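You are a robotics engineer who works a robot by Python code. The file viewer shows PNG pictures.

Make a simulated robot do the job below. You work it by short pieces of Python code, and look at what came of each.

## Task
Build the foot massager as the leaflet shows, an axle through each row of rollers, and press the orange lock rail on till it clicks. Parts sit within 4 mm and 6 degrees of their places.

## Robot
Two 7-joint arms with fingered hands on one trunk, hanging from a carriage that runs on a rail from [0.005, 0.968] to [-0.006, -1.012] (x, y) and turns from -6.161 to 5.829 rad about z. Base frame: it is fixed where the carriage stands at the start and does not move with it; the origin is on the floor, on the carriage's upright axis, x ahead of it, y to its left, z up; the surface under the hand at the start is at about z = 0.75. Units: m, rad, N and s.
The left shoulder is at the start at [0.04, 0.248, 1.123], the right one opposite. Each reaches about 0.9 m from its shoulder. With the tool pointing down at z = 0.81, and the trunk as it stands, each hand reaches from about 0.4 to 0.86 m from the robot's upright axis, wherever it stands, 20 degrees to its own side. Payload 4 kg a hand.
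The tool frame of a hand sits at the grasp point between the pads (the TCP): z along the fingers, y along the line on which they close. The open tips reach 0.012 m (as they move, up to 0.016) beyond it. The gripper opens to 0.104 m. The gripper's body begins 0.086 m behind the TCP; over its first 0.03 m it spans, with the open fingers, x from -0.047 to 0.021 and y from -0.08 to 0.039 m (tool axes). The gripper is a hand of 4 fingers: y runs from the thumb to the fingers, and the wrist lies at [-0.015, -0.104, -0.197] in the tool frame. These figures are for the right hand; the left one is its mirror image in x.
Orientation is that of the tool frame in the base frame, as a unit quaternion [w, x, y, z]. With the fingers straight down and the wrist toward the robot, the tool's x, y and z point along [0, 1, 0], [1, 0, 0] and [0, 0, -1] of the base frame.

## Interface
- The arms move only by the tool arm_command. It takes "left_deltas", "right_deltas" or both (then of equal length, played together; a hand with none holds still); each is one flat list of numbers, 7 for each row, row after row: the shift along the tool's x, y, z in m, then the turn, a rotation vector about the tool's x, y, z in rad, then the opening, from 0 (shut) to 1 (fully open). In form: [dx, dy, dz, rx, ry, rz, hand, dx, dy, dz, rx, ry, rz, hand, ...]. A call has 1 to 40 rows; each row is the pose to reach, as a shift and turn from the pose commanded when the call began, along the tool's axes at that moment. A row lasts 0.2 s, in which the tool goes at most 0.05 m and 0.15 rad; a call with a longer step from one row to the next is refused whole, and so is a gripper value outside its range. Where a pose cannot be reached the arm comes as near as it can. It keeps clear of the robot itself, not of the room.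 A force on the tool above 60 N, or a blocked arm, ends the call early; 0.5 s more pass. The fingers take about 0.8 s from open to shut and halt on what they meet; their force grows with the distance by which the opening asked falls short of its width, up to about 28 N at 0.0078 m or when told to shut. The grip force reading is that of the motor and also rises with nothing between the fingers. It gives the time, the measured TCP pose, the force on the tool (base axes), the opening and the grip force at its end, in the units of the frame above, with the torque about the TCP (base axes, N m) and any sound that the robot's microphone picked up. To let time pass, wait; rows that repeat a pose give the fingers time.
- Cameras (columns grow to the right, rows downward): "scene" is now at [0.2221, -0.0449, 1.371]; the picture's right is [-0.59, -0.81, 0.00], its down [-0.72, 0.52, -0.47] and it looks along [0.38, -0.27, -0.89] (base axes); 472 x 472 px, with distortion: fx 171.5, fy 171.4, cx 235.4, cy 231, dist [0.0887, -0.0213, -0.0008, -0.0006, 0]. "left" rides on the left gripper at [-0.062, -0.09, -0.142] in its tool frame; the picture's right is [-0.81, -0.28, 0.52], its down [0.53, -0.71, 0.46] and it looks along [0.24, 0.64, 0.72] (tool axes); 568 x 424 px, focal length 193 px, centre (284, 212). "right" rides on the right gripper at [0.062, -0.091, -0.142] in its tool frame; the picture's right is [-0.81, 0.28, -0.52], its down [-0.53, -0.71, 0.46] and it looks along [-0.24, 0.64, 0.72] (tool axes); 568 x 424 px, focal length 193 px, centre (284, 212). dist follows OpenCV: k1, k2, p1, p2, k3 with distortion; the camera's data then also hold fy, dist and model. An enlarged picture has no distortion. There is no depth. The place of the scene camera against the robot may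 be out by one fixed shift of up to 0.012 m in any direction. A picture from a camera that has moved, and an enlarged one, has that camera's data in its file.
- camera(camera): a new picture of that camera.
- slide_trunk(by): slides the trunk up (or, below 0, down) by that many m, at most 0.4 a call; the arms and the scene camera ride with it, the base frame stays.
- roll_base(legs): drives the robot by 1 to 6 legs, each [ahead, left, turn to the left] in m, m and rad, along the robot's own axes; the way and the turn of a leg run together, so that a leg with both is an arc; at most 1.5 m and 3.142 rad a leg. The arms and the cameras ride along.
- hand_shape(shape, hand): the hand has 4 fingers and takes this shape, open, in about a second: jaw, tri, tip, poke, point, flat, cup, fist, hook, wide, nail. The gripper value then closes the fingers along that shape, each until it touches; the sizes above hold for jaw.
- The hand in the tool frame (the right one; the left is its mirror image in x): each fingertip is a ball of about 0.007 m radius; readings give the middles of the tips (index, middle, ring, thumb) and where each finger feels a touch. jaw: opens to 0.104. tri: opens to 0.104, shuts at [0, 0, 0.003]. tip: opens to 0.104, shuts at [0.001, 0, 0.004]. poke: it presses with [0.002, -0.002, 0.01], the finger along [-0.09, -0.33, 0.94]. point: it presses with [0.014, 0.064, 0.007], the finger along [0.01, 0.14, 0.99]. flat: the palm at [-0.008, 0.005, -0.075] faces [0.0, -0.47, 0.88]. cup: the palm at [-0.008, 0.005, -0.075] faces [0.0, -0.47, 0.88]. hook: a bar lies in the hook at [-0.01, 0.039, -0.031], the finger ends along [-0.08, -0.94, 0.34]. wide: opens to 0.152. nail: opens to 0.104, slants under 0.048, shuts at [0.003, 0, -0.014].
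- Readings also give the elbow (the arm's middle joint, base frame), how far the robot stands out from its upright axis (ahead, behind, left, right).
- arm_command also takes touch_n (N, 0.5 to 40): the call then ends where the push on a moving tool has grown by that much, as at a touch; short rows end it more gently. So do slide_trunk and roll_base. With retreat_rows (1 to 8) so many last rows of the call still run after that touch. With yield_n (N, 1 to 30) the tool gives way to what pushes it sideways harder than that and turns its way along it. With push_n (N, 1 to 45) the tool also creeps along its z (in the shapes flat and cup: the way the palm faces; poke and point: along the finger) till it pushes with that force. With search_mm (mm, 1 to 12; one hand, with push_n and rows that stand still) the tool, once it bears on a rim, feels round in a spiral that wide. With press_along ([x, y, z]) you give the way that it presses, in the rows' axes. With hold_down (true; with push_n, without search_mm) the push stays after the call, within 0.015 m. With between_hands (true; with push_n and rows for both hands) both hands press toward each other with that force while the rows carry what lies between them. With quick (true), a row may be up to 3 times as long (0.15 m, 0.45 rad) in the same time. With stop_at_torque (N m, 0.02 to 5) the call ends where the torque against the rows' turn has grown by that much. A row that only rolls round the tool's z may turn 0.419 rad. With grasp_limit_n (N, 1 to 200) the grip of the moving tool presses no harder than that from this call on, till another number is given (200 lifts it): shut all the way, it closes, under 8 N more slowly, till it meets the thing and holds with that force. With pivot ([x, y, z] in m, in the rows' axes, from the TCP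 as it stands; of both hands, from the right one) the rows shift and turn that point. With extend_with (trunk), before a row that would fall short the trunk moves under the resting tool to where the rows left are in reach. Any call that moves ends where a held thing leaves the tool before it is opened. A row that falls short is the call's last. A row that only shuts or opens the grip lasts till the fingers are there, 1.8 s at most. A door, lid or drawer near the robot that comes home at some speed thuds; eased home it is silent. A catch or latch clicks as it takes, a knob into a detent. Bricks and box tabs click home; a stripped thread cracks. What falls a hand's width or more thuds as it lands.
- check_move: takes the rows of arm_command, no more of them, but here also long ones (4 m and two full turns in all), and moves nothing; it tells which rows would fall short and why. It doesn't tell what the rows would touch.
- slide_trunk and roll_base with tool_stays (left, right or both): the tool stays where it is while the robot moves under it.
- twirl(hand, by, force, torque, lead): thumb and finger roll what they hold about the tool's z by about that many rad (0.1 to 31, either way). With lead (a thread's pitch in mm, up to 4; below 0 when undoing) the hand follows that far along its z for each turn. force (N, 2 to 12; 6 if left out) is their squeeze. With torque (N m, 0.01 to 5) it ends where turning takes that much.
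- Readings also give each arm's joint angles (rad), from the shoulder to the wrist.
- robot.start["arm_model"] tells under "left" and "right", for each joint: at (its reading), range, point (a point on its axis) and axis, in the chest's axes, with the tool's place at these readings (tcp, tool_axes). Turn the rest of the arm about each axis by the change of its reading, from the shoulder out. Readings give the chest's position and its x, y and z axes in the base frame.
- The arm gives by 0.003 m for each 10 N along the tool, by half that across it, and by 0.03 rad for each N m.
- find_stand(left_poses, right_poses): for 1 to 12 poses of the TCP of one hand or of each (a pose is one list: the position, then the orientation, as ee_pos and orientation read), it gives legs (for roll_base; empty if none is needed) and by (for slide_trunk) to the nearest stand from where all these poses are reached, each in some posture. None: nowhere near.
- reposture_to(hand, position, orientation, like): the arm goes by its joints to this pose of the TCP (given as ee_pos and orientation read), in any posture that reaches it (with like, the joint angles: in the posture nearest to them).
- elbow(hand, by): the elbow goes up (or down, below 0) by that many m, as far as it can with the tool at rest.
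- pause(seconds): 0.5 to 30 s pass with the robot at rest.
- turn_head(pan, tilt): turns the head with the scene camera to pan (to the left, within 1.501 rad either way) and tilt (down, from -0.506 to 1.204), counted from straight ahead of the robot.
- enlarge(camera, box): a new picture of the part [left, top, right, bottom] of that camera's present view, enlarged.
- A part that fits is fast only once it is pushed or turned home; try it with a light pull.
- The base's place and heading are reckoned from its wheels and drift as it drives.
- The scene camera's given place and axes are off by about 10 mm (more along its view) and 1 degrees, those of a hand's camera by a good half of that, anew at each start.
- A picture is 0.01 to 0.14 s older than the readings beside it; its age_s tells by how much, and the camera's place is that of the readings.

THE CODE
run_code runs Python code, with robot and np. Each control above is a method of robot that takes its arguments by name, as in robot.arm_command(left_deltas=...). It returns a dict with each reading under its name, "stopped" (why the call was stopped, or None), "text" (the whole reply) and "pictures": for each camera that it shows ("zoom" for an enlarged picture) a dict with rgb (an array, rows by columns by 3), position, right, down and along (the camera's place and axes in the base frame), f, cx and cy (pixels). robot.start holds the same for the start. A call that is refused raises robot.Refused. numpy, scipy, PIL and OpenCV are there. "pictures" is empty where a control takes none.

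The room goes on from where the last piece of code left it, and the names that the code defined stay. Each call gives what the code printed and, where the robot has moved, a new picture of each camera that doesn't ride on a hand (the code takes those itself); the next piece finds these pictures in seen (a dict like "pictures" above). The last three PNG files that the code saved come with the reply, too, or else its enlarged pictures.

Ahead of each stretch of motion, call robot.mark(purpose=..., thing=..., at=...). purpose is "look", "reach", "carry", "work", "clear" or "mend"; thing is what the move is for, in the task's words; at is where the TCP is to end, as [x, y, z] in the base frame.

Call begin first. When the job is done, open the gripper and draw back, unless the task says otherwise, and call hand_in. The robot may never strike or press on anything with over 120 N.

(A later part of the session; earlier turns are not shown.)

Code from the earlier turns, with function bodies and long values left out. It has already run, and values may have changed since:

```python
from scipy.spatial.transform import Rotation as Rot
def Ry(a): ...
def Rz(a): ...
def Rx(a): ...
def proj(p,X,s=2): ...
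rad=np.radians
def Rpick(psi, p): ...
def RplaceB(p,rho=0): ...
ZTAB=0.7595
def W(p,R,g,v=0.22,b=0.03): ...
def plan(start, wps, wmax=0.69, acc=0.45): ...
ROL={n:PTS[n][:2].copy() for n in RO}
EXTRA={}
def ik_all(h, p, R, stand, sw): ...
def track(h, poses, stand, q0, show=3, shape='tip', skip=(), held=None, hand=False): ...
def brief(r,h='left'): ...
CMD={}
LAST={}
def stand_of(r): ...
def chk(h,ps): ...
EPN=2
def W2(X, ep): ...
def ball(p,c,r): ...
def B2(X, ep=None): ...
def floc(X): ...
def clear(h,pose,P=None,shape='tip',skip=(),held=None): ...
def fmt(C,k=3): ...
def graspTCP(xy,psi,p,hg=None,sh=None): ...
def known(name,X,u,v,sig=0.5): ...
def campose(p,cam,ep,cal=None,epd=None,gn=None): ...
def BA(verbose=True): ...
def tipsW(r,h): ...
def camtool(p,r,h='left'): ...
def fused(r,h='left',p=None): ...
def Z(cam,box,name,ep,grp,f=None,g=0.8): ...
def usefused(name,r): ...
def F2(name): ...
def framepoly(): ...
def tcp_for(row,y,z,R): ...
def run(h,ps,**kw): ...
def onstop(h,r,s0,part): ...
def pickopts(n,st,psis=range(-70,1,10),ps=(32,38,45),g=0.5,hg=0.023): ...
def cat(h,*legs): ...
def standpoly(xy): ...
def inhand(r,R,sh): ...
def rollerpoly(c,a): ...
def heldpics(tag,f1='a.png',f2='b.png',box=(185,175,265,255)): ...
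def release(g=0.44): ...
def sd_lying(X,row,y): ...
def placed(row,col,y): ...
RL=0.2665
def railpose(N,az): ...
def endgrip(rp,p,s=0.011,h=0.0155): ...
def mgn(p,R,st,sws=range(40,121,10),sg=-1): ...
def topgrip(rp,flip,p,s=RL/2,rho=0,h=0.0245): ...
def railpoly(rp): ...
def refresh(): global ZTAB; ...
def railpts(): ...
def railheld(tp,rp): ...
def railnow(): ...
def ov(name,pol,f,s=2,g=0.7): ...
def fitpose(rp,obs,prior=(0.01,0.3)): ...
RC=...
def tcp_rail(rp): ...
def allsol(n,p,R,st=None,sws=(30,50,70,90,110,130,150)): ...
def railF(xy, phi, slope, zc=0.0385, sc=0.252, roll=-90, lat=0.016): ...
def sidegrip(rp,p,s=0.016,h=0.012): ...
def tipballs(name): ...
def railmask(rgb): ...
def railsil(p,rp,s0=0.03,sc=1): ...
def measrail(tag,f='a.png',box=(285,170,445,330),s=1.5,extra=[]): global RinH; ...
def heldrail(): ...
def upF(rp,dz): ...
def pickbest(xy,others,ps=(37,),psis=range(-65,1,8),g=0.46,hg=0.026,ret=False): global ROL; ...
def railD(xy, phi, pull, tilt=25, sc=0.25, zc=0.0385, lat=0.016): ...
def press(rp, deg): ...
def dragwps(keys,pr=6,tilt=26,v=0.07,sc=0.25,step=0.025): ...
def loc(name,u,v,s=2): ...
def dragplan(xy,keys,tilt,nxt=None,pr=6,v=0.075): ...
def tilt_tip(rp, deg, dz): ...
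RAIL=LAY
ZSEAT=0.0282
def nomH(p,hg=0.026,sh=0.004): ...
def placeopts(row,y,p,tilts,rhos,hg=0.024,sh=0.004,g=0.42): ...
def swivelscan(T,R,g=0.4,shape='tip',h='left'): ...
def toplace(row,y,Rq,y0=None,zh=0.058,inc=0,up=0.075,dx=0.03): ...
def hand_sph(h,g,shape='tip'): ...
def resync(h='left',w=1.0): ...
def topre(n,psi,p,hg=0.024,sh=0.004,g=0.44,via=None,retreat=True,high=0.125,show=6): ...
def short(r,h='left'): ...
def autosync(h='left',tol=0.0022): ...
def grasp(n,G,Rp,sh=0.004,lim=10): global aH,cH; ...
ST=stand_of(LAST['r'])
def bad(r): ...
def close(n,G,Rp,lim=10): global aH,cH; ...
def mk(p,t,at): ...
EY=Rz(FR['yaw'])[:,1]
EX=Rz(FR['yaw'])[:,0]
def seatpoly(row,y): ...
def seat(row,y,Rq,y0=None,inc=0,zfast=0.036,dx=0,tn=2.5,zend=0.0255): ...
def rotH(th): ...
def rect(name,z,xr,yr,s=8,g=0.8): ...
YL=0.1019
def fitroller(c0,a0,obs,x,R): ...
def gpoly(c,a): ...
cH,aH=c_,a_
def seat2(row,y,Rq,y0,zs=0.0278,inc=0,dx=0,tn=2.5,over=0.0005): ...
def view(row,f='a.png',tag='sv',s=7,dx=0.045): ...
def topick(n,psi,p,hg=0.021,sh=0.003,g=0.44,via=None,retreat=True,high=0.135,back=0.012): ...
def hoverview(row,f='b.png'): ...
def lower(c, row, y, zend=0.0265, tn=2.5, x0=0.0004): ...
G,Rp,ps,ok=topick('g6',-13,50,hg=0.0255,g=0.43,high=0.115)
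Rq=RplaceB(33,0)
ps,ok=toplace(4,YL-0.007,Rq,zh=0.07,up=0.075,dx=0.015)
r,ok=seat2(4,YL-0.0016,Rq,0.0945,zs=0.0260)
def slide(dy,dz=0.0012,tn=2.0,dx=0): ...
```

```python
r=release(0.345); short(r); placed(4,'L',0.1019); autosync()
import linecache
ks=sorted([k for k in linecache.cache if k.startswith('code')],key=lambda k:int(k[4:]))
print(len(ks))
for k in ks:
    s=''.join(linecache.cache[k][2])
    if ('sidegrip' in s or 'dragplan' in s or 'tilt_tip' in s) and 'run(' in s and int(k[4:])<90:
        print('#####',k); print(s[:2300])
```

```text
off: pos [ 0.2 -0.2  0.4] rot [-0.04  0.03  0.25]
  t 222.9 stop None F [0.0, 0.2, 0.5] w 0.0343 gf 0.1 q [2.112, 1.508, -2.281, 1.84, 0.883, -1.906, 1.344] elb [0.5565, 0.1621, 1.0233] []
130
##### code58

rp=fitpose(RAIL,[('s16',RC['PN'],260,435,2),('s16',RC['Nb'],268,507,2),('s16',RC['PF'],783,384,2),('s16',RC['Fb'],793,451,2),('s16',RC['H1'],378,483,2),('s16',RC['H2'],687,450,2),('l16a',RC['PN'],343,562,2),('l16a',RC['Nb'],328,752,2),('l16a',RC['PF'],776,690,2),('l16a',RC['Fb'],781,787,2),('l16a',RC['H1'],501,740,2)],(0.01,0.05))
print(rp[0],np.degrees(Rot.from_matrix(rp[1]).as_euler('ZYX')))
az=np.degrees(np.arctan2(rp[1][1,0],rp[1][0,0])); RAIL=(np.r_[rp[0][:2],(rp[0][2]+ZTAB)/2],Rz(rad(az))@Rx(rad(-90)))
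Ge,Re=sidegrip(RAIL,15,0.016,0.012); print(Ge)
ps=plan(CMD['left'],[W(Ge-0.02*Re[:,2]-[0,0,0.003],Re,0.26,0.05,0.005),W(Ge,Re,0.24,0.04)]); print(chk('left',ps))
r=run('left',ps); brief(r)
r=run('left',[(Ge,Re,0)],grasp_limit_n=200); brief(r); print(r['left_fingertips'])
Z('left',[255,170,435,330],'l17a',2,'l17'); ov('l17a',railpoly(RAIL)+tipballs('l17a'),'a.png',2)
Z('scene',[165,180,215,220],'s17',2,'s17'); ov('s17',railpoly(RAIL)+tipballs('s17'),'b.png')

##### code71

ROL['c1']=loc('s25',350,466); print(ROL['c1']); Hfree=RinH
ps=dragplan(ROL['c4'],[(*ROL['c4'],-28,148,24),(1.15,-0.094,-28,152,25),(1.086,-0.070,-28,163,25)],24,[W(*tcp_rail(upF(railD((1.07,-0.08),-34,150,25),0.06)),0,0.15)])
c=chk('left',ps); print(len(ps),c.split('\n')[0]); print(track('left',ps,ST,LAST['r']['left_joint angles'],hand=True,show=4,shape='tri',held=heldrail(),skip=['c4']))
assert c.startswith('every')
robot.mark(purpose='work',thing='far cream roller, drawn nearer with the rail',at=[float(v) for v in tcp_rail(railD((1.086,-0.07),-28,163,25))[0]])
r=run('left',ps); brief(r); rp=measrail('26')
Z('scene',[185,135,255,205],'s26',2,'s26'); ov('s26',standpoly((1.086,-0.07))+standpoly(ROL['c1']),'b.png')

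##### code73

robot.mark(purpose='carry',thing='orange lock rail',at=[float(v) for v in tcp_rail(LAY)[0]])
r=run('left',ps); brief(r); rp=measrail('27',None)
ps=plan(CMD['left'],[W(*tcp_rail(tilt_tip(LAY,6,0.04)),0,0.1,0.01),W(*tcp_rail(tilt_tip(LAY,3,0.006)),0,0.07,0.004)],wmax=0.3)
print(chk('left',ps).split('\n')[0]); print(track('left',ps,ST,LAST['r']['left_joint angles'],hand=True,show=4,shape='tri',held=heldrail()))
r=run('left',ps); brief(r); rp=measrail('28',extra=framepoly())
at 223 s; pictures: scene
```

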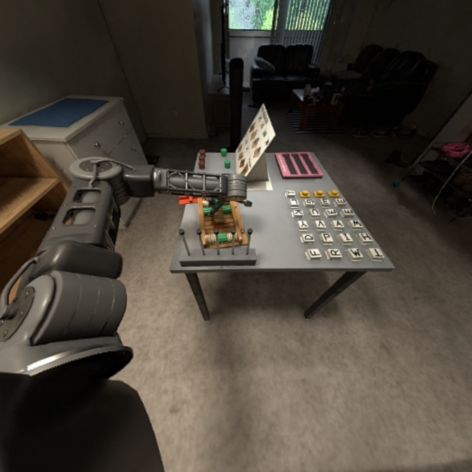

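```python
Ge,Re=sidegrip(RAIL,18); pre=Ge-0.032*Re[:,2]+[0,0,0.003]; P0=CMD['left']
up=[W(P0[0]-0.008*P0[1][:,2]+[0,0,0.014],P0[1],P0[2],0.08,0.008),W(P0[0]-0.015*P0[1][:,2]+[0.002,0,0.05],P0[1],P0[2],0.15,0.03),W([0.785,0.06,0.875],Rpick(-83,65),0.9,0.22)]
ps1=plan(P0,up); ps2=plan((ps1[-1][0],ps1[-1][1],1.0),[W(pre+[0,0.005,0.02],Re,0.32,0.2,0.015),W(pre,Re,0.28,0.1)])
print(chk('left',ps1+ps2+plan(ps2[-1],[W(Ge,Re,0.26)]))); print(track('left',ps1+ps2,ST,LAST['r']['left_joint angles'],hand=True,show=8,shape='tri'))
for pp in (14,8,2):
    G_,R_=sidegrip(RAIL,pp); RinH=(R_.T@(RAIL[0]-G_),R_.T@RAIL[1])
    for n,phi,pull,tilt in (('g1',-22,170,22),('g1',-20,172,18),('b1',-12,184,22),('b1',-12,184,18)):
        T=tcp_rail(press(railD(ROL[n],phi,pull,tilt),6)); print(pp,n,tilt,np.round(T[0],3),[np.round(q,2) for q in ik_all('left',*T,ST,rad(95)) if q[5]<0][:1])
```

```text
every row is in reach
left fingertips at the last pose, as now bent (base frame): [[0.854, 0.075, 0.763], [0.82, 0.133, 0.774], [0.816, 0.145, 0.761], [0.805, 0.07, 0.763]]
(array([ 2.2972,  2.551 , -1.9669,  1.4761,  2.1307, -0.6448,  0.153 ]), 'n=19 bad [] marg [0.5 0.  0.1 0.5 0.7 0.  1.7] sw 82..128 | tipF/4L 5@0 tipF/5L 7@0 tipT/4L 8@0 tipF/5M 8@0 fing/5M 9@0 fing/5L 10@0 tipT/rail 11@18 thumb/3M 13@0')
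14 g1 22 [ 1.109 -0.029  0.889] []
14 g1 18 [ 1.1   -0.034  0.874] []
14 b1 22 [1.074 0.076 0.887] [array([ 1.43,  1.36, -1.35,  0.6 ,  0.65, -1.09,  2.32])]
14 b1 18 [1.068 0.077 0.872] [array([ 1.02,  1.43, -0.96,  0.77,  0.54, -1.08,  2.46])]
8 g1 22 [ 1.109 -0.029  0.888] []
8 g1 18 [ 1.1   -0.034  0.873] [array([ 1.39,  1.09, -1.33,  0.34,  0.51, -0.82,  2.44])]
8 b1 22 [1.074 0.076 0.887] [array([ 1.15,  1.42, -1.09,  0.75,  0.54, -1.07,  2.48])]
8 b1 18 [1.068 0.077 0.872] [array([ 0.62,  1.44, -0.58,  0.86,  0.43, -1.06,  2.61])]
2 g1 22 [ 1.109 -0.029  0.888] []
2 g1 18 [ 1.1   -0.034  0.873] [array([ 1.26,  1.17, -1.22,  0.51,  0.35, -0.84,  2.64])]
2 b1 22 [1.073 0.076 0.886] [array([ 0.79,  1.44, -0.74,  0.84,  0.42, -1.05,  2.64])]
2 b1 18 [1.068 0.077 0.872] [array([ 0.32,  1.43, -0.29,  0.92,  0.31, -1.04,  2.75])]
at 223 s; pictures: scene
```

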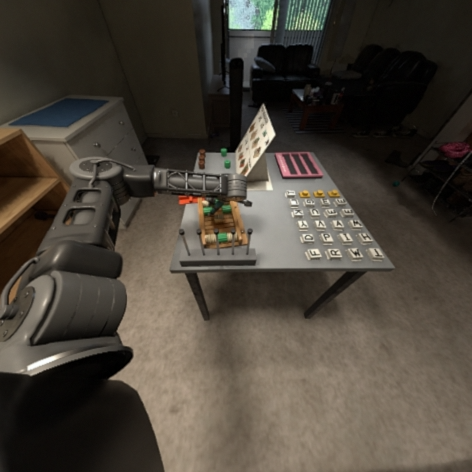

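```python
Ge,Re=sidegrip(RAIL,16); pre=Ge-0.032*Re[:,2]+[0,0,0.003]
mk('reach','orange lock rail, as a rake for the far rollers',Ge)
print(chk('left',ps1).split('\n')[0])
r=run('left',ps1); short(r)
r=robot.hand_shape(shape='tri',hand='left'); LAST['r']=r; CMD['left']=(CMD['left'][0],CMD['left'][1],1.0)
ps2=plan(CMD['left'],[W(pre+[0,0.005,0.02],Re,0.32,0.2,0.015),W(pre,Re,0.28,0.1)])
c=chk('left',ps2+plan(ps2[-1],[W(Ge,Re,0.26)])); print(c.split('\n')[0]); assert c.startswith('every')
r=run('left',ps2); short(r); print(bad(r))
Z('left',[255,120,435,310],'l16a',EPN,'l16'); ov('l16a',railpoly(RAIL)+framepoly()+tipballs('l16a'),'a.png',2)
Z('scene',[165,170,245,230],'s16',EPN,'s16'); ov('s16',railpoly(RAIL)+framepoly()+tipballs('s16'),'b.png')
```

```text
every row is in reach
  off: pos [-0.7  1.  -0.4] rot [-0.03 -0.11  0.  ]
  t 225.5 stop None F [0.1, -0.1, 0.3] w 0.0957 gf 0.1 q [2.428, 2.353, -1.751, 1.936, 0.962, -1.433, 0.859] elb [0.415, 0.2975, 0.8607] []
every row is in reach
  off: pos [-0.9  0.8 -1.1] rot [0.17 0.11 0.13]
  t 228.7 stop None F [-0.1, 0.1, 1.0] w 0.0308 gf 0.1 q [2.307, 2.56, -1.974, 1.466, 2.178, -0.646, 0.119] elb [0.3476, 0.3189, 0.837] []
False
at 229 s; pictures: scene, a.png, b.png
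```

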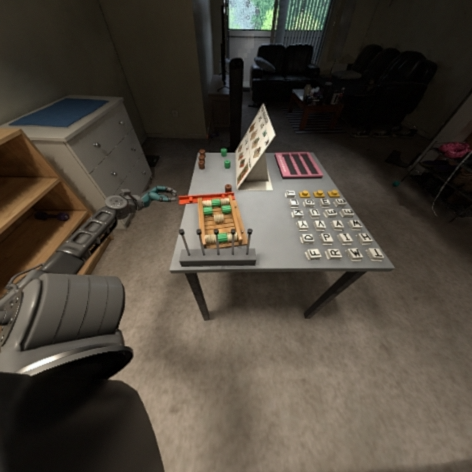

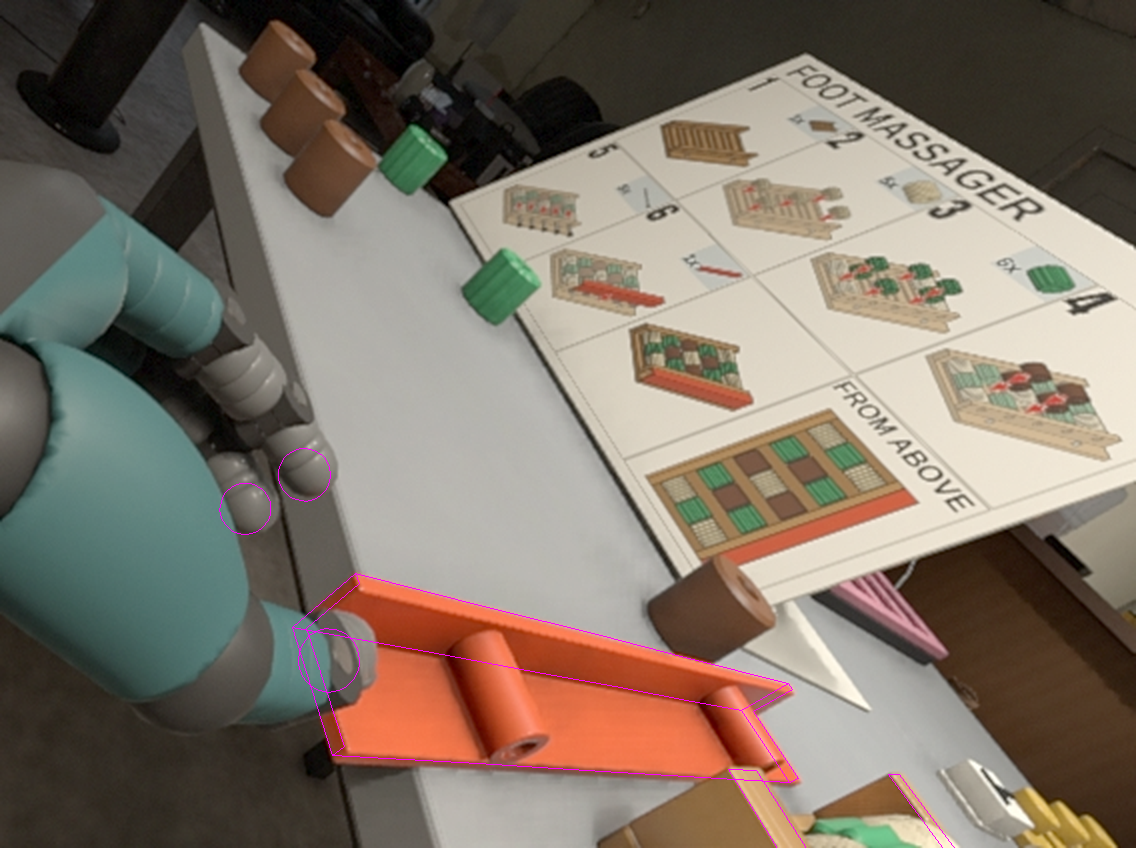

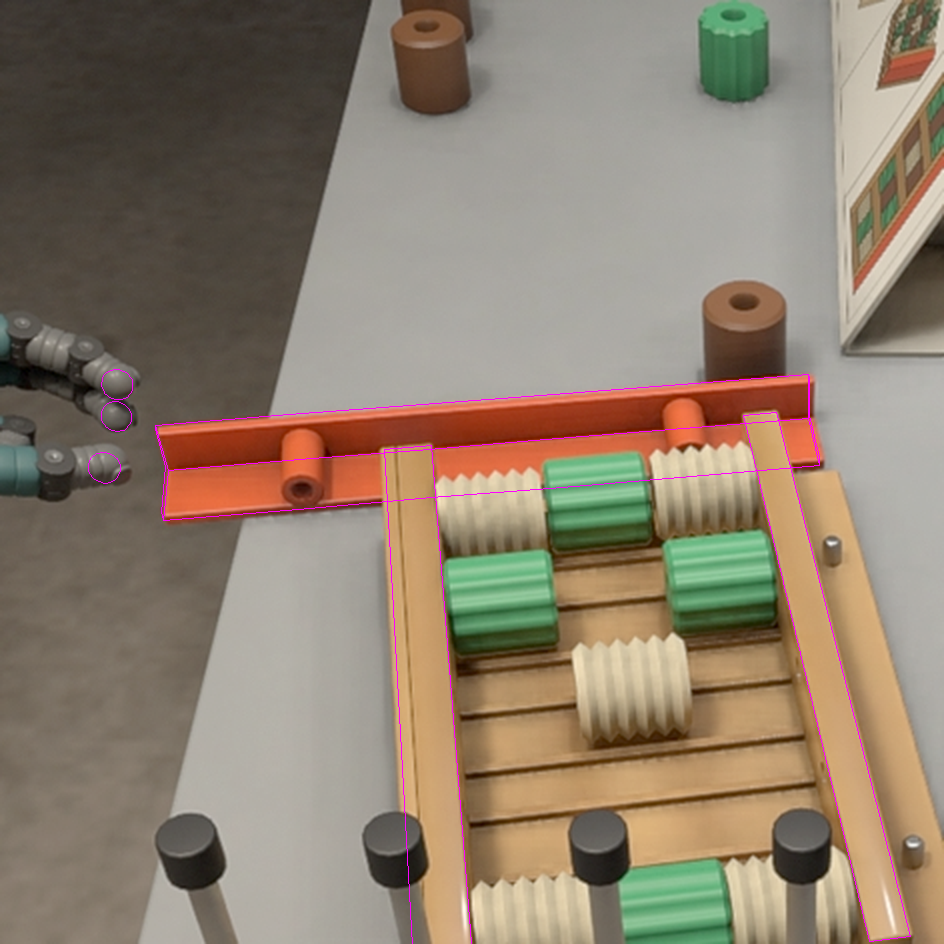

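```python
ps=plan(CMD['left'],[W(Ge-0.02*Re[:,2]+[0,0,0.001],Re,0.26,0.05,0.005),W(Ge+[0,0,0.0007],Re,0.24,0.04)]); print(chk('left',ps).split('\n')[0])
r=run('left',ps); short(r); assert not bad(r)
r=run('left',[(CMD['left'][0],Re,0)],grasp_limit_n=200); short(r); print(r['left_fingertips'])
x,R,_=fused(LAST['r']); RinH=(R.T@(RAIL[0]-x),R.T@RAIL[1]); railsdf=EXTRA.pop('rail')
rp=measrail('30')
# plan: lift and swing out to b3
def tgtD(n,phi,pull,tilt): return railD(ROL[n],phi,pull,tilt)
P0=CMD['left']; m1=tcp_rail(railF((0.875,-0.135),-76,26,zc=0.09)); m2=tcp_rail(railF((1.03,-0.075),-50,26,zc=0.1)); H=tcp_rail(upF(tgtD('b3',-20,184,24),0.04))
ps=plan(P0,[W(P0[0]+[0,0,0.05],P0[1],0,0.12,0.03),W(*m1,0,0.2,0.05),W(*m2,0,0.2,0.08),W(*H,0,0.15)],wmax=0.5,acc=0.3)
c=chk('left',ps); print(len(ps),c.split('\n')[0]); print(track('left',ps,ST,LAST['r']['left_joint angles'],hand=True,show=6,shape='tri',held=heldrail()))
```

```text
every row is in reach
  off: pos [-0.1 -0.4 -1.7] rot [0.16 0.24 0.03]
  t 230.0 stop None F [0.8, 0.4, -0.7] w 0.0263 gf 0.1 q [2.321, 2.532, -2.053, 1.482, 2.19, -0.564, 0.113] elb [0.3576, 0.3157, 0.8371] []
  off: pos [-0.2 -0.2 -0.6] rot [0.19 0.12 0.03]
  t 231.9 stop None F [0.3, -0.5, 1.9] w 0.0026 gf 19.0 q [2.32, 2.534, -2.053, 1.485, 2.19, -0.562, 0.115] elb [0.3576, 0.3157, 0.8371] ['left_touch: [[-0.0075, 0.0011, 0.0031], [0.0122, 0.0005, 0.0032], -, [0.0001, -0.0036, 0.0033]]']
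[[-0.008, 0.0062, 0.0032], [0.0122, 0.0049, 0.0036], [0.0255, -0.0077, -0.0603], [0.0, -0.0089, 0.0015]]
t 231.9 rail in hand: p 16.4 yaw -1.1 world [-84.   -0.2 -89.9] tip [ 0.8396 -0.1792 -0.0001] v [ 0.002  0.018 -0.003  0.005  0.004 -0.019]
19 every row is in reach
(array([ 0.8989,  1.992 , -1.0922,  1.5443,  0.8891, -1.158 ,  2.6894]), 'n=19 bad [] marg [0.7 0.  0.5 0.8 0.6 0.8 0.3] sw 53..115 | held/table 12@0 held/wallR 12@0 held/base 13@0 held/wallL 18@0 tipF/table 19@0 held/b4 21@1')
at 232 s; pictures: scene, a.png
```

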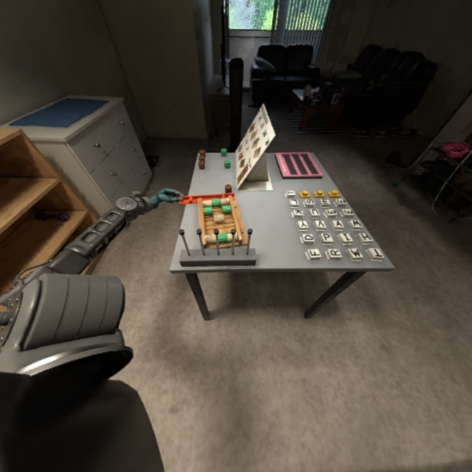

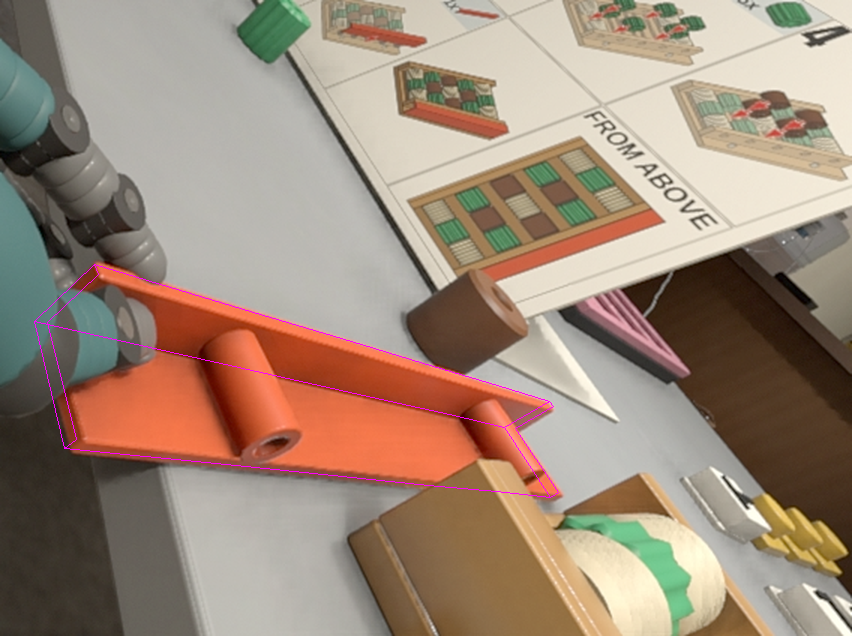

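```python
mk('carry','orange lock rail, as a rake for the far rollers',H[0])
r=run('left',ps); short(r); print(bad(r)); rp=measrail('31',extra=sum([standpoly(ROL[n]) for n in ('b3','b2','b1')],[]))
Z('scene',[185,135,255,205],'s31',EPN,'s31'); ov('s31',railpoly(rp)+sum([standpoly(ROL[n]) for n in ROL],[]),'b.png')
```

```text
off: pos [-1.1 -0.3 -0.5] rot [ 0.03 -0.01  0.01]
  t 236.2 stop None F [0.4, -1.2, -1.1] w 0.0 gf 27.4 q [0.654, 2.059, -0.988, 1.552, 0.984, -1.068, 2.768] elb [0.4879, 0.2564, 1.1295] ['left_touch: [[-0.0054, 0.0018, 0.0025], [0.006, 0.0009, 0.0051], -, [0.001, -0.0028, 0.002]]']
False
t 236.2 rail in hand: p -1.3 yaw -4.9 world [ -28.6   38.6 -123.7] tip [ 1.1088 -0.0153  0.0162] v [-0.343  0.016  0.316 -0.017  0.033 -0.002]
at 236 s; pictures: scene, a.png, b.png
```

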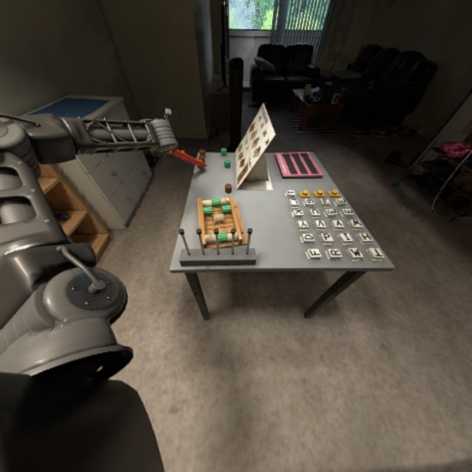

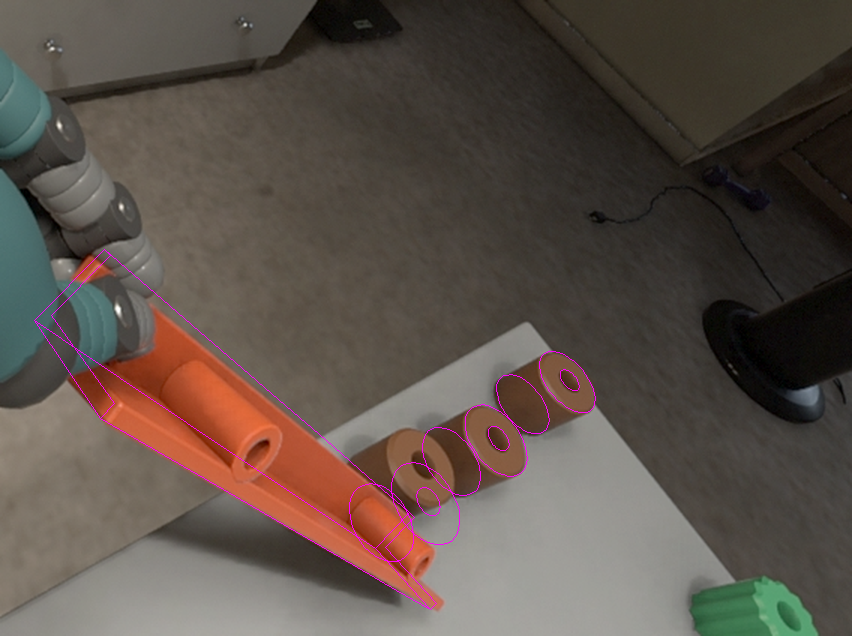

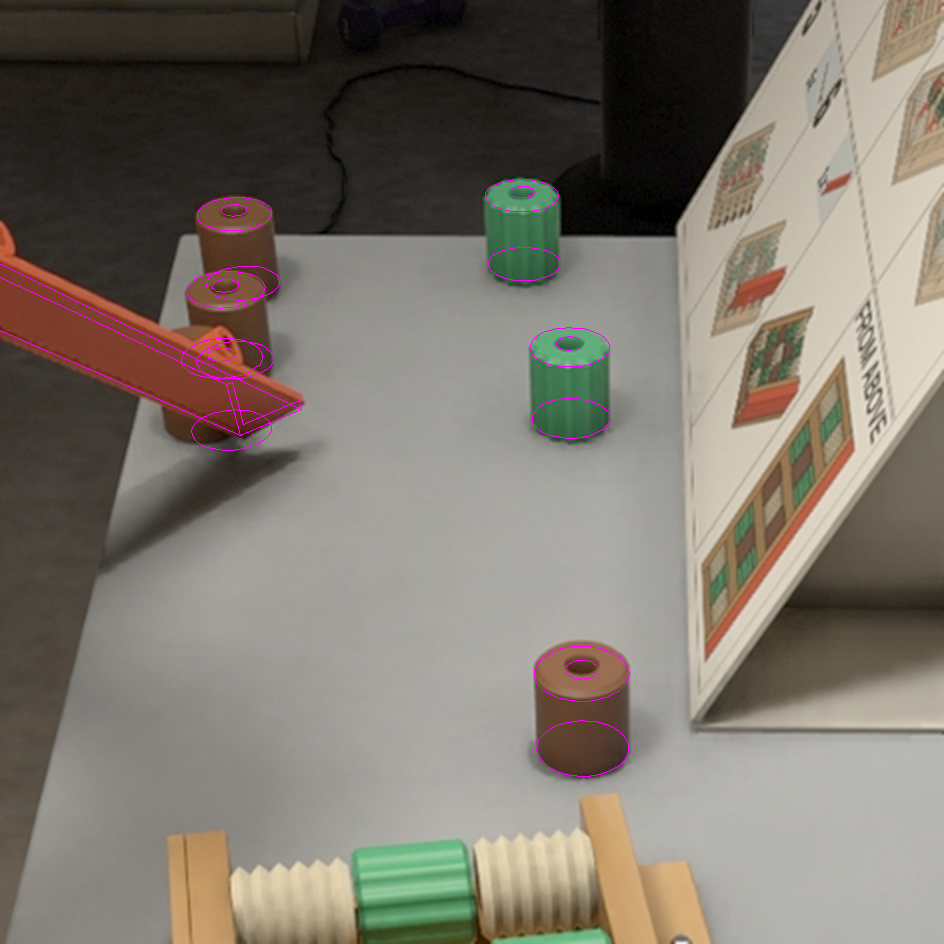

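```python
r=LAST['r']; brief(r); print(r['left_fingertips'])
Z('left',[250,190,350,290],'l32a',EPN,'l31'); ov('l32a',tipballs('l32a'),'a.png',2)
uv=proj(robot.camera(camera='scene')['pictures']['scene'],fused(r)[0],1)[0]; print(uv)
Z('scene',[uv[0]-16,uv[1]-16,uv[0]+16,uv[1]+16],'s32a',EPN,'s31'); ov('s32a',[],'b.png',2,0.55)
Z('scene',[uv[0]-8,uv[1]-12,uv[0]+42,uv[1]+38],'s32b',EPN,'s31'); ov('s32b',[],'c.png',2,0.6)
```

```text
stopped None | clock 236.2 base [0.002, 0.0011, -1.131] chest [0.0001, 0.0008, 1.0158]
left [0.9463, 0.0972, 0.9295] [0.417, 0.088, 0.896, -0.124] F [0.4, -1.2, -1.1] T [0.05, 0.08, -0.05] w 0.0 gf 27.4 q [0.654, 2.059, -0.988, 1.552, 0.984, -1.068, 2.768] elb [0.4879, 0.2564, 1.1295]
  > left_touch: [[-0.0054, 0.0018, 0.0025], [0.006, 0.0009, 0.0051], -, [0.001, -0.0028, 0.002]]
  > left joints allow a turn about the tool's z of: [1.745, -1.047]
[[-0.0085, 0.0037, 0.0039], [0.0096, 0.0032, 0.0029], [0.0259, -0.004, -0.0664], [-0.0006, -0.0072, 0.001]]
[174.4335 152.4706]
at 236 s; pictures: a.png, b.png, c.png
```

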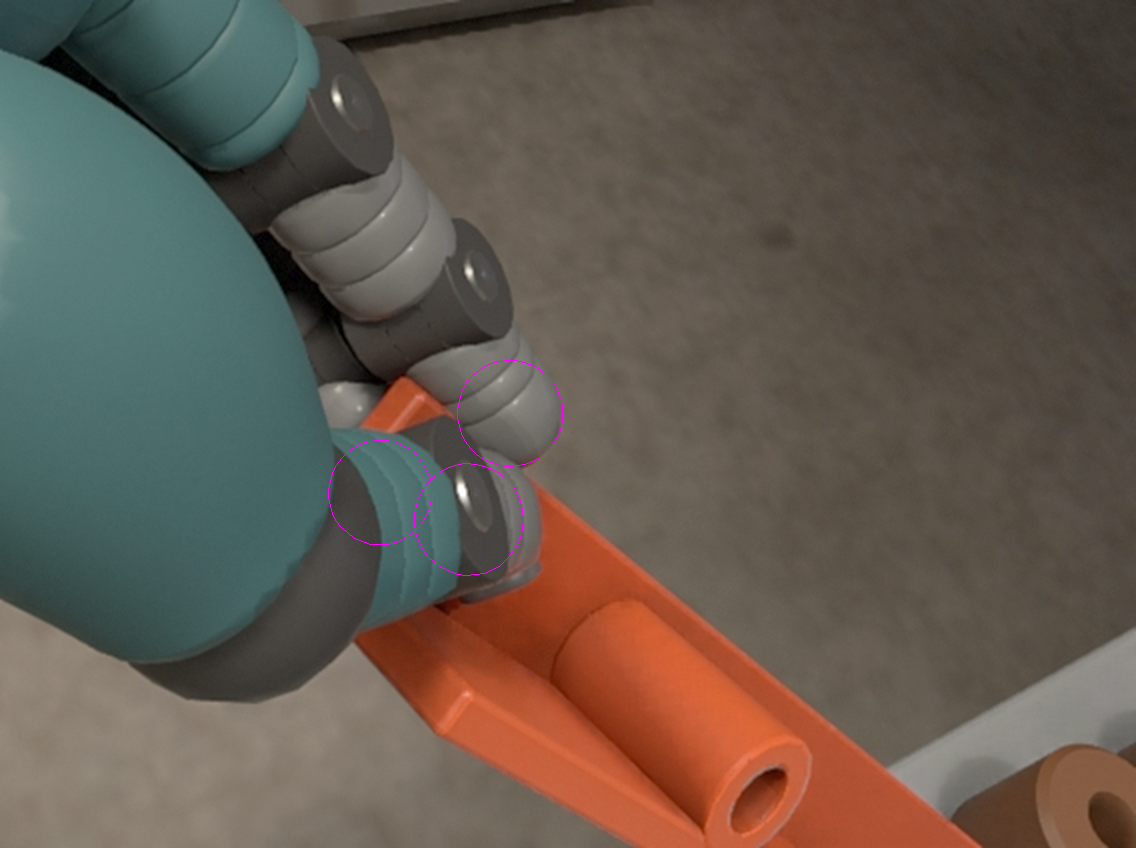

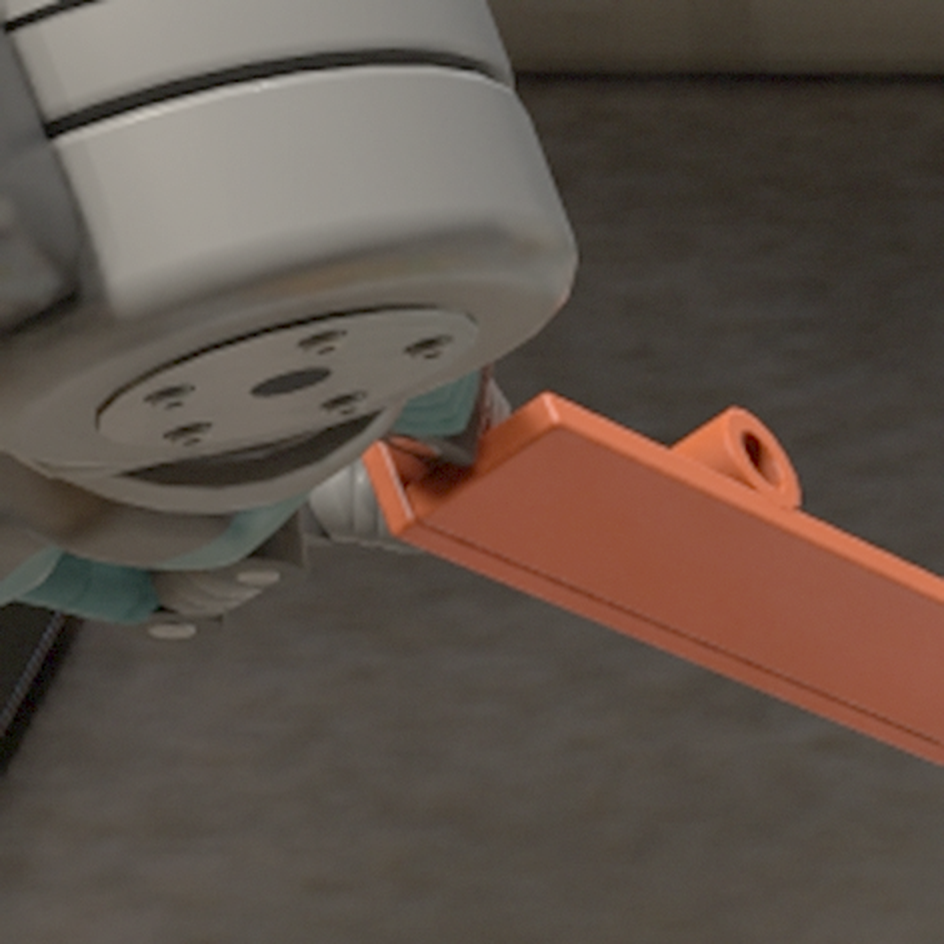

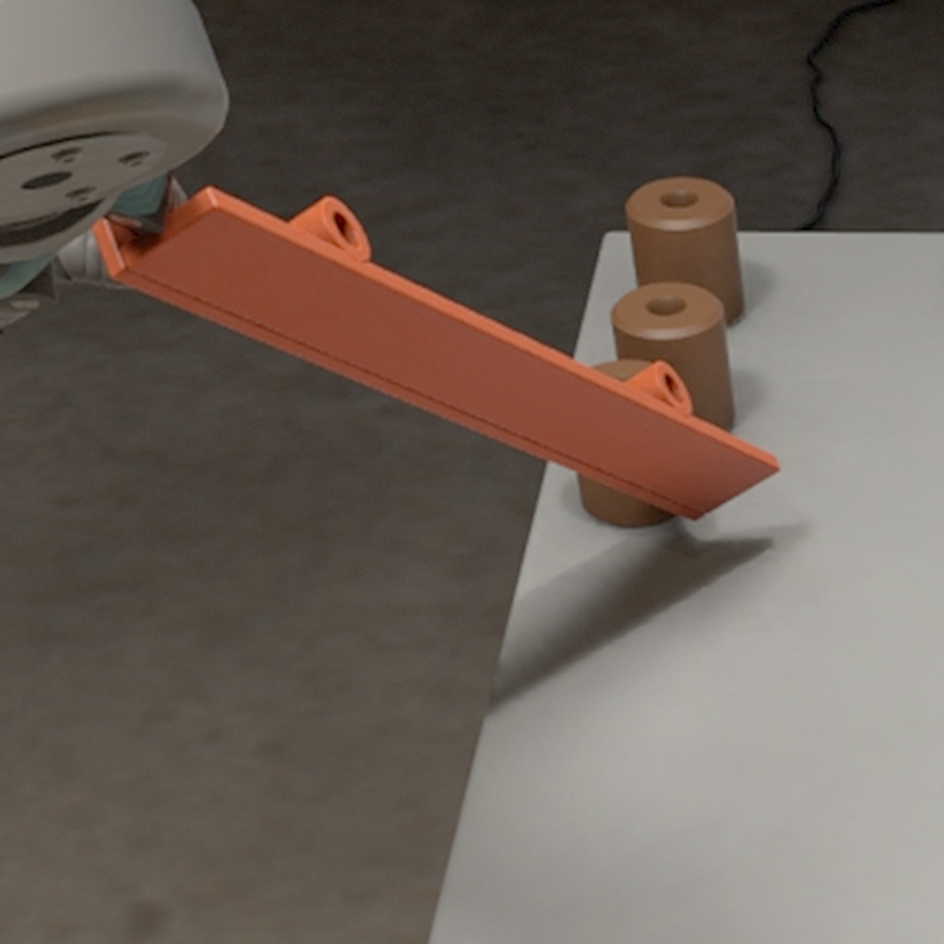

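```python
rp2=fitpose(rp,[('s32b',(0,0,0),215,207,2),('s32b',(0,0,0.0318),122,282,2),('s32b',(RL,0,0),781,468,2),('s32b',(RL,0,0.0318),697,520,2),('s32b',RC['H1'],346,230,2),('s32b',RC['H2'],675,389,2),
 ('l32a',RC['H1'],759,802,2),('l32a',(0,0,0),441,735,2),('l32a',(0,-0.023,0.0318),402,376,2),('l31',RC['H2'],421,564,1.5),('l31',RC['H1'],259,455,1.5)],(0.01,0.3))
print(np.degrees(Rot.from_matrix(rp2[1]).as_euler('ZYX')))
r=LAST['r']; x,R,_=fused(r); RinH=(R.T@(rp2[0]-x),R.T@rp2[1]); print(RinH)
for t in r['left_fingertips']: print(np.round(RinH[1].T@(np.array(t)-RinH[0])*1000,1))
print('tip corners',[np.round(rp2[0]+rp2[1]@np.array(v)-[0,0,ZTAB],4) for v in ((RL,0,0),(RL,0,0.0318),(RL,-0.023,0.0318))])
b3=loc('l31',423,465,1.5); print('b3',b3,ROL['b3'],'b2',loc('l31',498,438,1.5),ROL['b2'],'b1',loc('l31',569,380,1.5),ROL['b1'])
ov('l32a',railpoly(rp2),'a.png',1.5); ov('s32b',railpoly(rp2)+standpoly(b3),'b.png',2,0.6)
```

```text
fit [ 1.5  0.1 -0.9] [-7.8  0.3 -0.6] res [ 1.1  0.2 -0.7 -1.2  0.1  0.5  0.7 -0.2  0.2  0.2 -0.7 -0.3 -0.2 -0.9
 -0.3  0.1  0.1  1.5  0.2  0.  -0.7 -0.8]
[ -28.4187   37.9773 -131.4452]
(array([ 0.0029, -0.0345, -0.0138]), array([[ 0.0116,  0.8937,  0.4486],
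       [-0.0851, -0.4461,  0.8909],
       [ 0.9963, -0.0485,  0.0709]]))
[ 14.3 -28.1  30.1]
[ 13.5 -11.6  37.8]
[-54.7   9.5  33.7]
[ 12.4 -16.   23.8]
tip corners [array([ 1.11  , -0.0313,  0.0248]), array([ 1.11  , -0.0041,  0.0082]), array([1.1266, 0.0042, 0.0218])]
b3 [1.1383 0.0187] [1.1285 0.0053] b2 [1.1914 0.0101] [1.1916 0.0095] b1 [1.2667 0.0133] [1.2671 0.0127]
at 236 s; pictures: a.png, b.png
```

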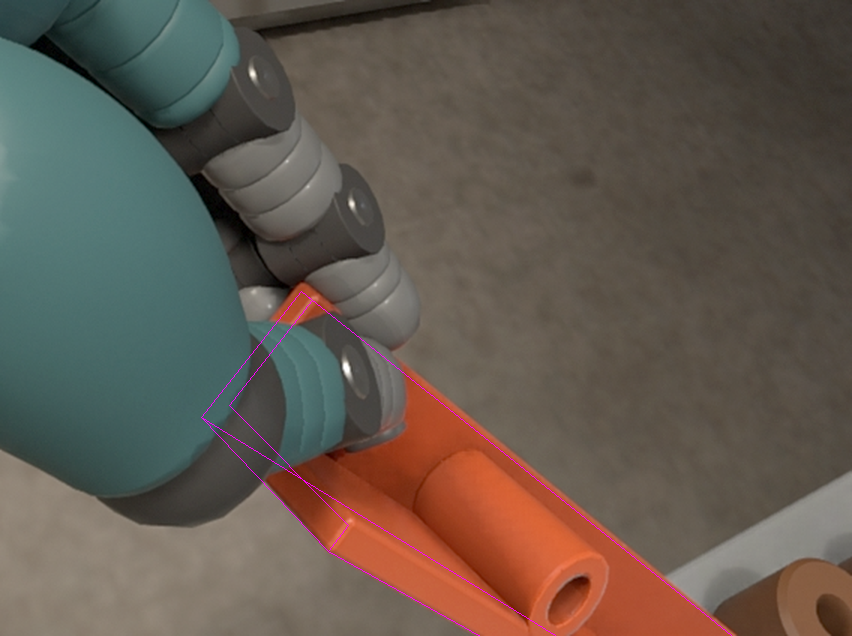

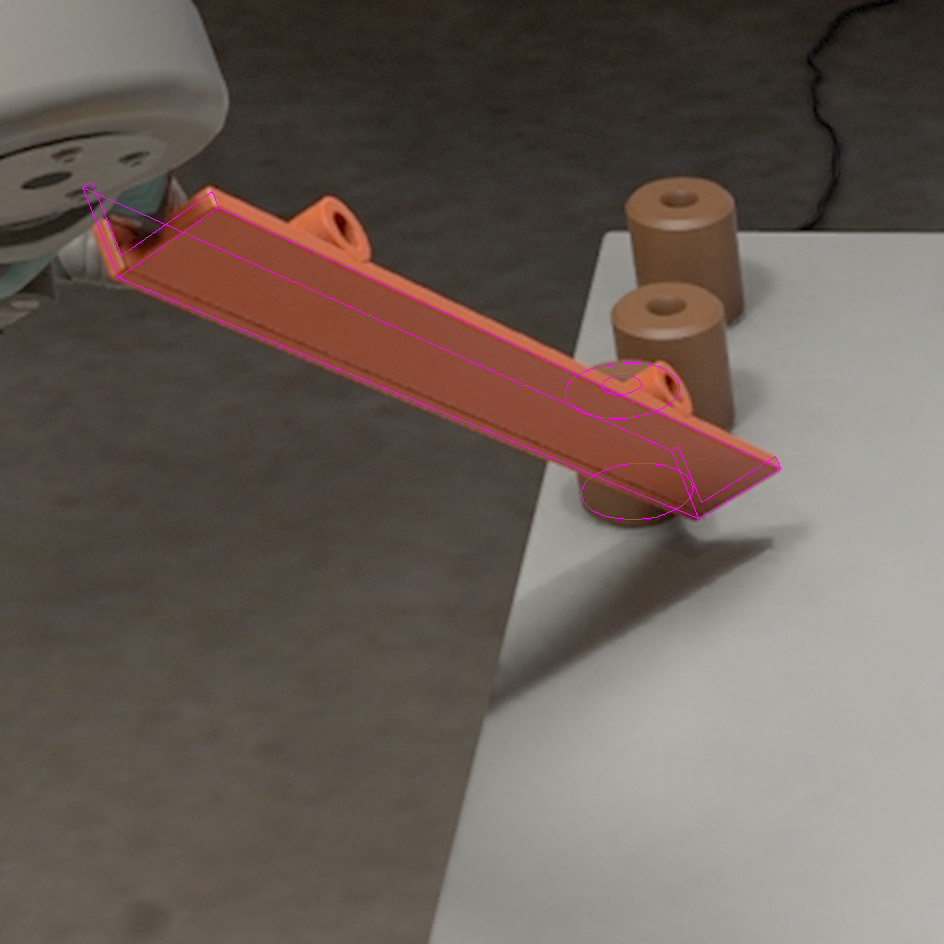

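```python
ROL['b3']=b3
def railT(tip,az,slope,roll,h):
    R=Rz(rad(az))@Ry(rad(slope))@Rx(rad(roll)); o=np.r_[tip,0]-R@np.array([RL,0,0.016])
    zs=[(o+R@np.array(v))[2] for v in ((RL,0,0),(RL,0,0.0318),(RL,-0.023,0.0318),(0.04,0,0),(0.04,0,0.0318))]; o[2]+=ZTAB+h-min(zs); return (o,R)
LAY2=railT((1.045,-0.145),-66,0,-90,0); print(LAY2[0],LAY2[0]+LAY2[1]@[0,0,0.0318])
def wallgrip(rp,p=0,s=0.017,h=0.0138):
    az=np.degrees(np.arctan2(rp[1][1,0],rp[1][0,0])); R=Rz(rad(az))@Ry(rad(p))@np.array([[0,1,0],[0,0,-1],[1,0,0.]]).T
    if np.linalg.det(R)<0: R=Rz(rad(az))@Ry(rad(p))@np.array([[0,-1,0],[0,0,-1],[1,0,0.]]).T
    return rp[0]+rp[1]@np.array([s,-0.002,h])-R[:,2]*0.003+R[:,1]*0.0007,R
Gw,Rw=wallgrip(LAY2); print(Gw,np.round(Rw,2)); allsol('wallgrip',Gw,Rw,sws=(50,70,90,110)); print(fmt(clear('left',(Gw,Rw,0.25),shape='tri'),4))
for roll in (-92,-105):
    K=[railT((1.095,-0.04),-33,36,-129,0.007),railT((1.06,-0.115),-55,20,-117,0.005),railT((1.045,-0.145),-66,6,roll-3,0.001),railT((1.045,-0.145),-66,0,roll,0.0005)]
    wp=[W(*tcp_rail(K[0]),0,0.1,0.015),W(*tcp_rail(K[1]),0,0.15,0.04),W(*tcp_rail(K[2]),0,0.12,0.01),W(*tcp_rail(K[3]),0,0.06)]
    ps=plan(CMD['left'],wp,wmax=0.5,acc=0.3); c=chk('left',ps); print(roll,len(ps),c.split('\n')[0],np.round([w['p'] for w in wp],3).tolist()); print(track('left',ps,ST,LAST['r']['left_joint angles'],hand=True,show=6,shape='tri'))
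    allsol('end',*tcp_rail(K[3]),sws=(50,70,90,110))
```

```text
[0.922  0.092  0.7515] [0.951  0.1049 0.7515]
[0.9403 0.0848 0.7528] [[-0.91  0.    0.41]
 [-0.41  0.   -0.91]
 [ 0.   -1.    0.  ]]
wallgrip [0.94  0.085 0.753] 
    sw50 mg0.3 [ 1.6  1.7 -2.3  0.7  0.1  1.  -1.7]
    sw70 mg0.0 [ 2.   1.8 -2.4  0.7  2.8 -1.   1.5]
    sw70 mg0.1 [ 2.   1.8 -2.4  0.7 -0.3  1.  -1.6]
    sw90 mg0.3 [-0.8  1.2  0.7  0.7  2.4 -1.1  1.7]
    sw90 mg0.3 [-0.8  1.2  0.7  0.7 -0.7  1.1 -1.5]
    sw110 mg0.6 [-0.6  1.1  0.8  0.7  2.1 -1.1  1.7]
    sw110 mg0.6 [-0.6  1.1  0.8  0.7 -1.1  1.1 -1.4]
tipF/table 16 tipT/table 28 fing/table 29 thumb/table 39
-92 18 every row is in reach [[0.937, 0.09, 0.921], [0.942, 0.091, 0.86], [0.957, 0.092, 0.798], [0.955, 0.095, 0.771]]
(array([ 2.8066,  2.3156, -2.3733,  0.8041,  0.2037,  0.696 ,  1.9051]), 'n=18 bad [] marg [0.2 0.2 0.2 0.8 1.9 1.  0.1] sw 63..123 | tipT/table 31@17 tipF/table 36@17 thumb/table 37@17 fing/table 52@17')
end [0.955 0.095 0.771] 
    sw50 mg0.5 [-0.6  1.3 -0.2  0.8 -1.5 -1.1 -1.6]
    sw50 mg0.5 [-0.6  1.3 -0.2  0.8  1.6  1.1  1.6]
    sw70 mg0.5 [-0.6  1.2  0.2  0.8 -1.8 -0.9 -1.6]
    sw70 mg0.5 [-0.6  1.2  0.2  0.8  1.3  0.9  1.6]
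    sw90 mg0.6 [-0.6  1.   0.4  0.8 -2.2 -0.8 -1.5]
    sw90 mg0.6 [-0.6  1.   0.4  0.8  0.9  0.8  1.6]
    sw110 mg0.2 [-0.4  0.9  0.6  0.8 -2.6 -0.7 -1.4]
    sw110 mg0.7 [-0.4  0.9  0.6  0.8  0.5  0.7  1.8]
-105 16 every row is in reach [[0.937, 0.09, 0.921], [0.942, 0.091, 0.86], [0.96, 0.094, 0.797], [0.958, 0.096, 0.77]]
(array([ 2.5002,  2.1946, -2.517 ,  0.967 ,  0.7938,  0.5469,  1.8234]), 'n=16 bad [] marg [0.5 0.3 0.  0.8 1.9 1.  0.1] sw 63..111 | tipT/table 33@15 tipF/table 37@15 thumb/table 38@15 fing/table 52@15')
end [0.958 0.096 0.77 ] 
    sw50 mg0.1 [-1.   1.3  0.2  1.  -1.4 -0.9 -1.5]
    sw50 mg0.1 [-1.   1.3  0.2  1.   1.7  0.9  1.6]
    sw70 mg0.3 [-0.9  1.2  0.4  1.  -1.8 -0.7 -1.5]
    sw70 mg0.3 [-0.9  1.2  0.4  1.   1.4  0.7  1.7]
    sw90 mg0.4 [-0.7  1.   0.6  1.  -2.1 -0.6 -1.4]
    sw90 mg0.4 [-0.7  1.   0.6  1.   1.   0.6  1.7]
    sw110 mg0.2 [-0.5  0.9  0.7  1.  -2.6 -0.5 -1.2]
    sw110 mg0.6 [-0.5  0.9  0.7  1.   0.5  0.5  2. ]
at 236 s; pictures: scene
```

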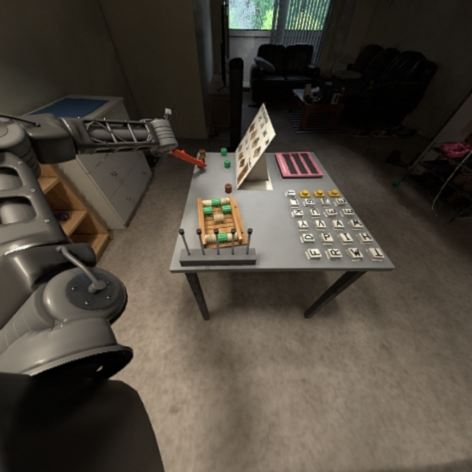

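```python
LAY2=railT((1.055,-0.139),-62,0,-90,0); print(LAY2[0]); roll=-102
K=[railT((1.095,-0.04),-33,36,-129,0.007),railT((1.066,-0.11),-52,20,-118,0.005),railT((1.055,-0.139),-62,6,roll-3,0.001),railT((1.055,-0.139),-62,0,roll,0.0008)]
wp=[W(*tcp_rail(K[0]),0,0.1,0.015),W(*tcp_rail(K[1]),0,0.15,0.04),W(*tcp_rail(K[2]),0,0.12,0.01),W(*tcp_rail(K[3]),0,0.06)]
ps=plan(CMD['left'],wp,wmax=0.5,acc=0.3); c=chk('left',ps); print(len(ps),c.split('\n')[0]); print(track('left',ps,ST,LAST['r']['left_joint angles'],hand=True,show=6,shape='tri'))
assert c.startswith('every')
mk('mend','orange lock rail',ps[-1][0]); r=run('left',ps); brief(r); rp=measrail('33'); print(rp[0])
Z('scene',[160,140,240,220],'s33',EPN,'s33'); ov('s33',railpoly(rp)+sum([standpoly(ROL[n]) for n in ROL],[]),'b.png')
```

```text
[0.9158 0.0888 0.7515]
16 every row is in reach
(array([ 2.7773,  2.4486, -2.2236,  1.0543,  0.005 ,  0.4046,  2.0965]), 'n=16 bad [] marg [0.2 0.1 0.3 0.8 1.9 1.  0. ] sw 63..132 | tipT/table 32@15 thumb/table 36@15 tipF/table 37@15 fing/table 52@15')
  off: pos [-1.2 -0.5 -0.2] rot [-0.02 -0.18  0.18]
stopped None | clock 239.9 base [0.002, 0.0011, -1.131] chest [-0.0, -0.0008, 1.0173]
left [0.9496, 0.0949, 0.7709] [0.67, 0.408, 0.562, -0.261] F [-1.0, 0.5, -0.2] T [0.07, 0.06, 0.02] w 0.0 gf 28.0 q [2.899, 2.522, -2.105, 1.065, -0.426, 0.424, 2.349] elb [0.4118, 0.1973, 0.7735]
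  > left_touch: [-, [0.0052, -0.0022, -0.0038], -, -]
  > left joints allow a turn about the tool's z of: [0.524, -0.873]
t 239.9 rail in hand: p -29.6 yaw 5.7 world [-43.2  24.8 -97.7] tip [ 1.1025 -0.0747 -0.1011] v [ 0.    -0.389  0.37   0.     0.    -0.   ]
[0.9159 0.0786 0.7641]
at 240 s; pictures: scene, a.png, b.png
```

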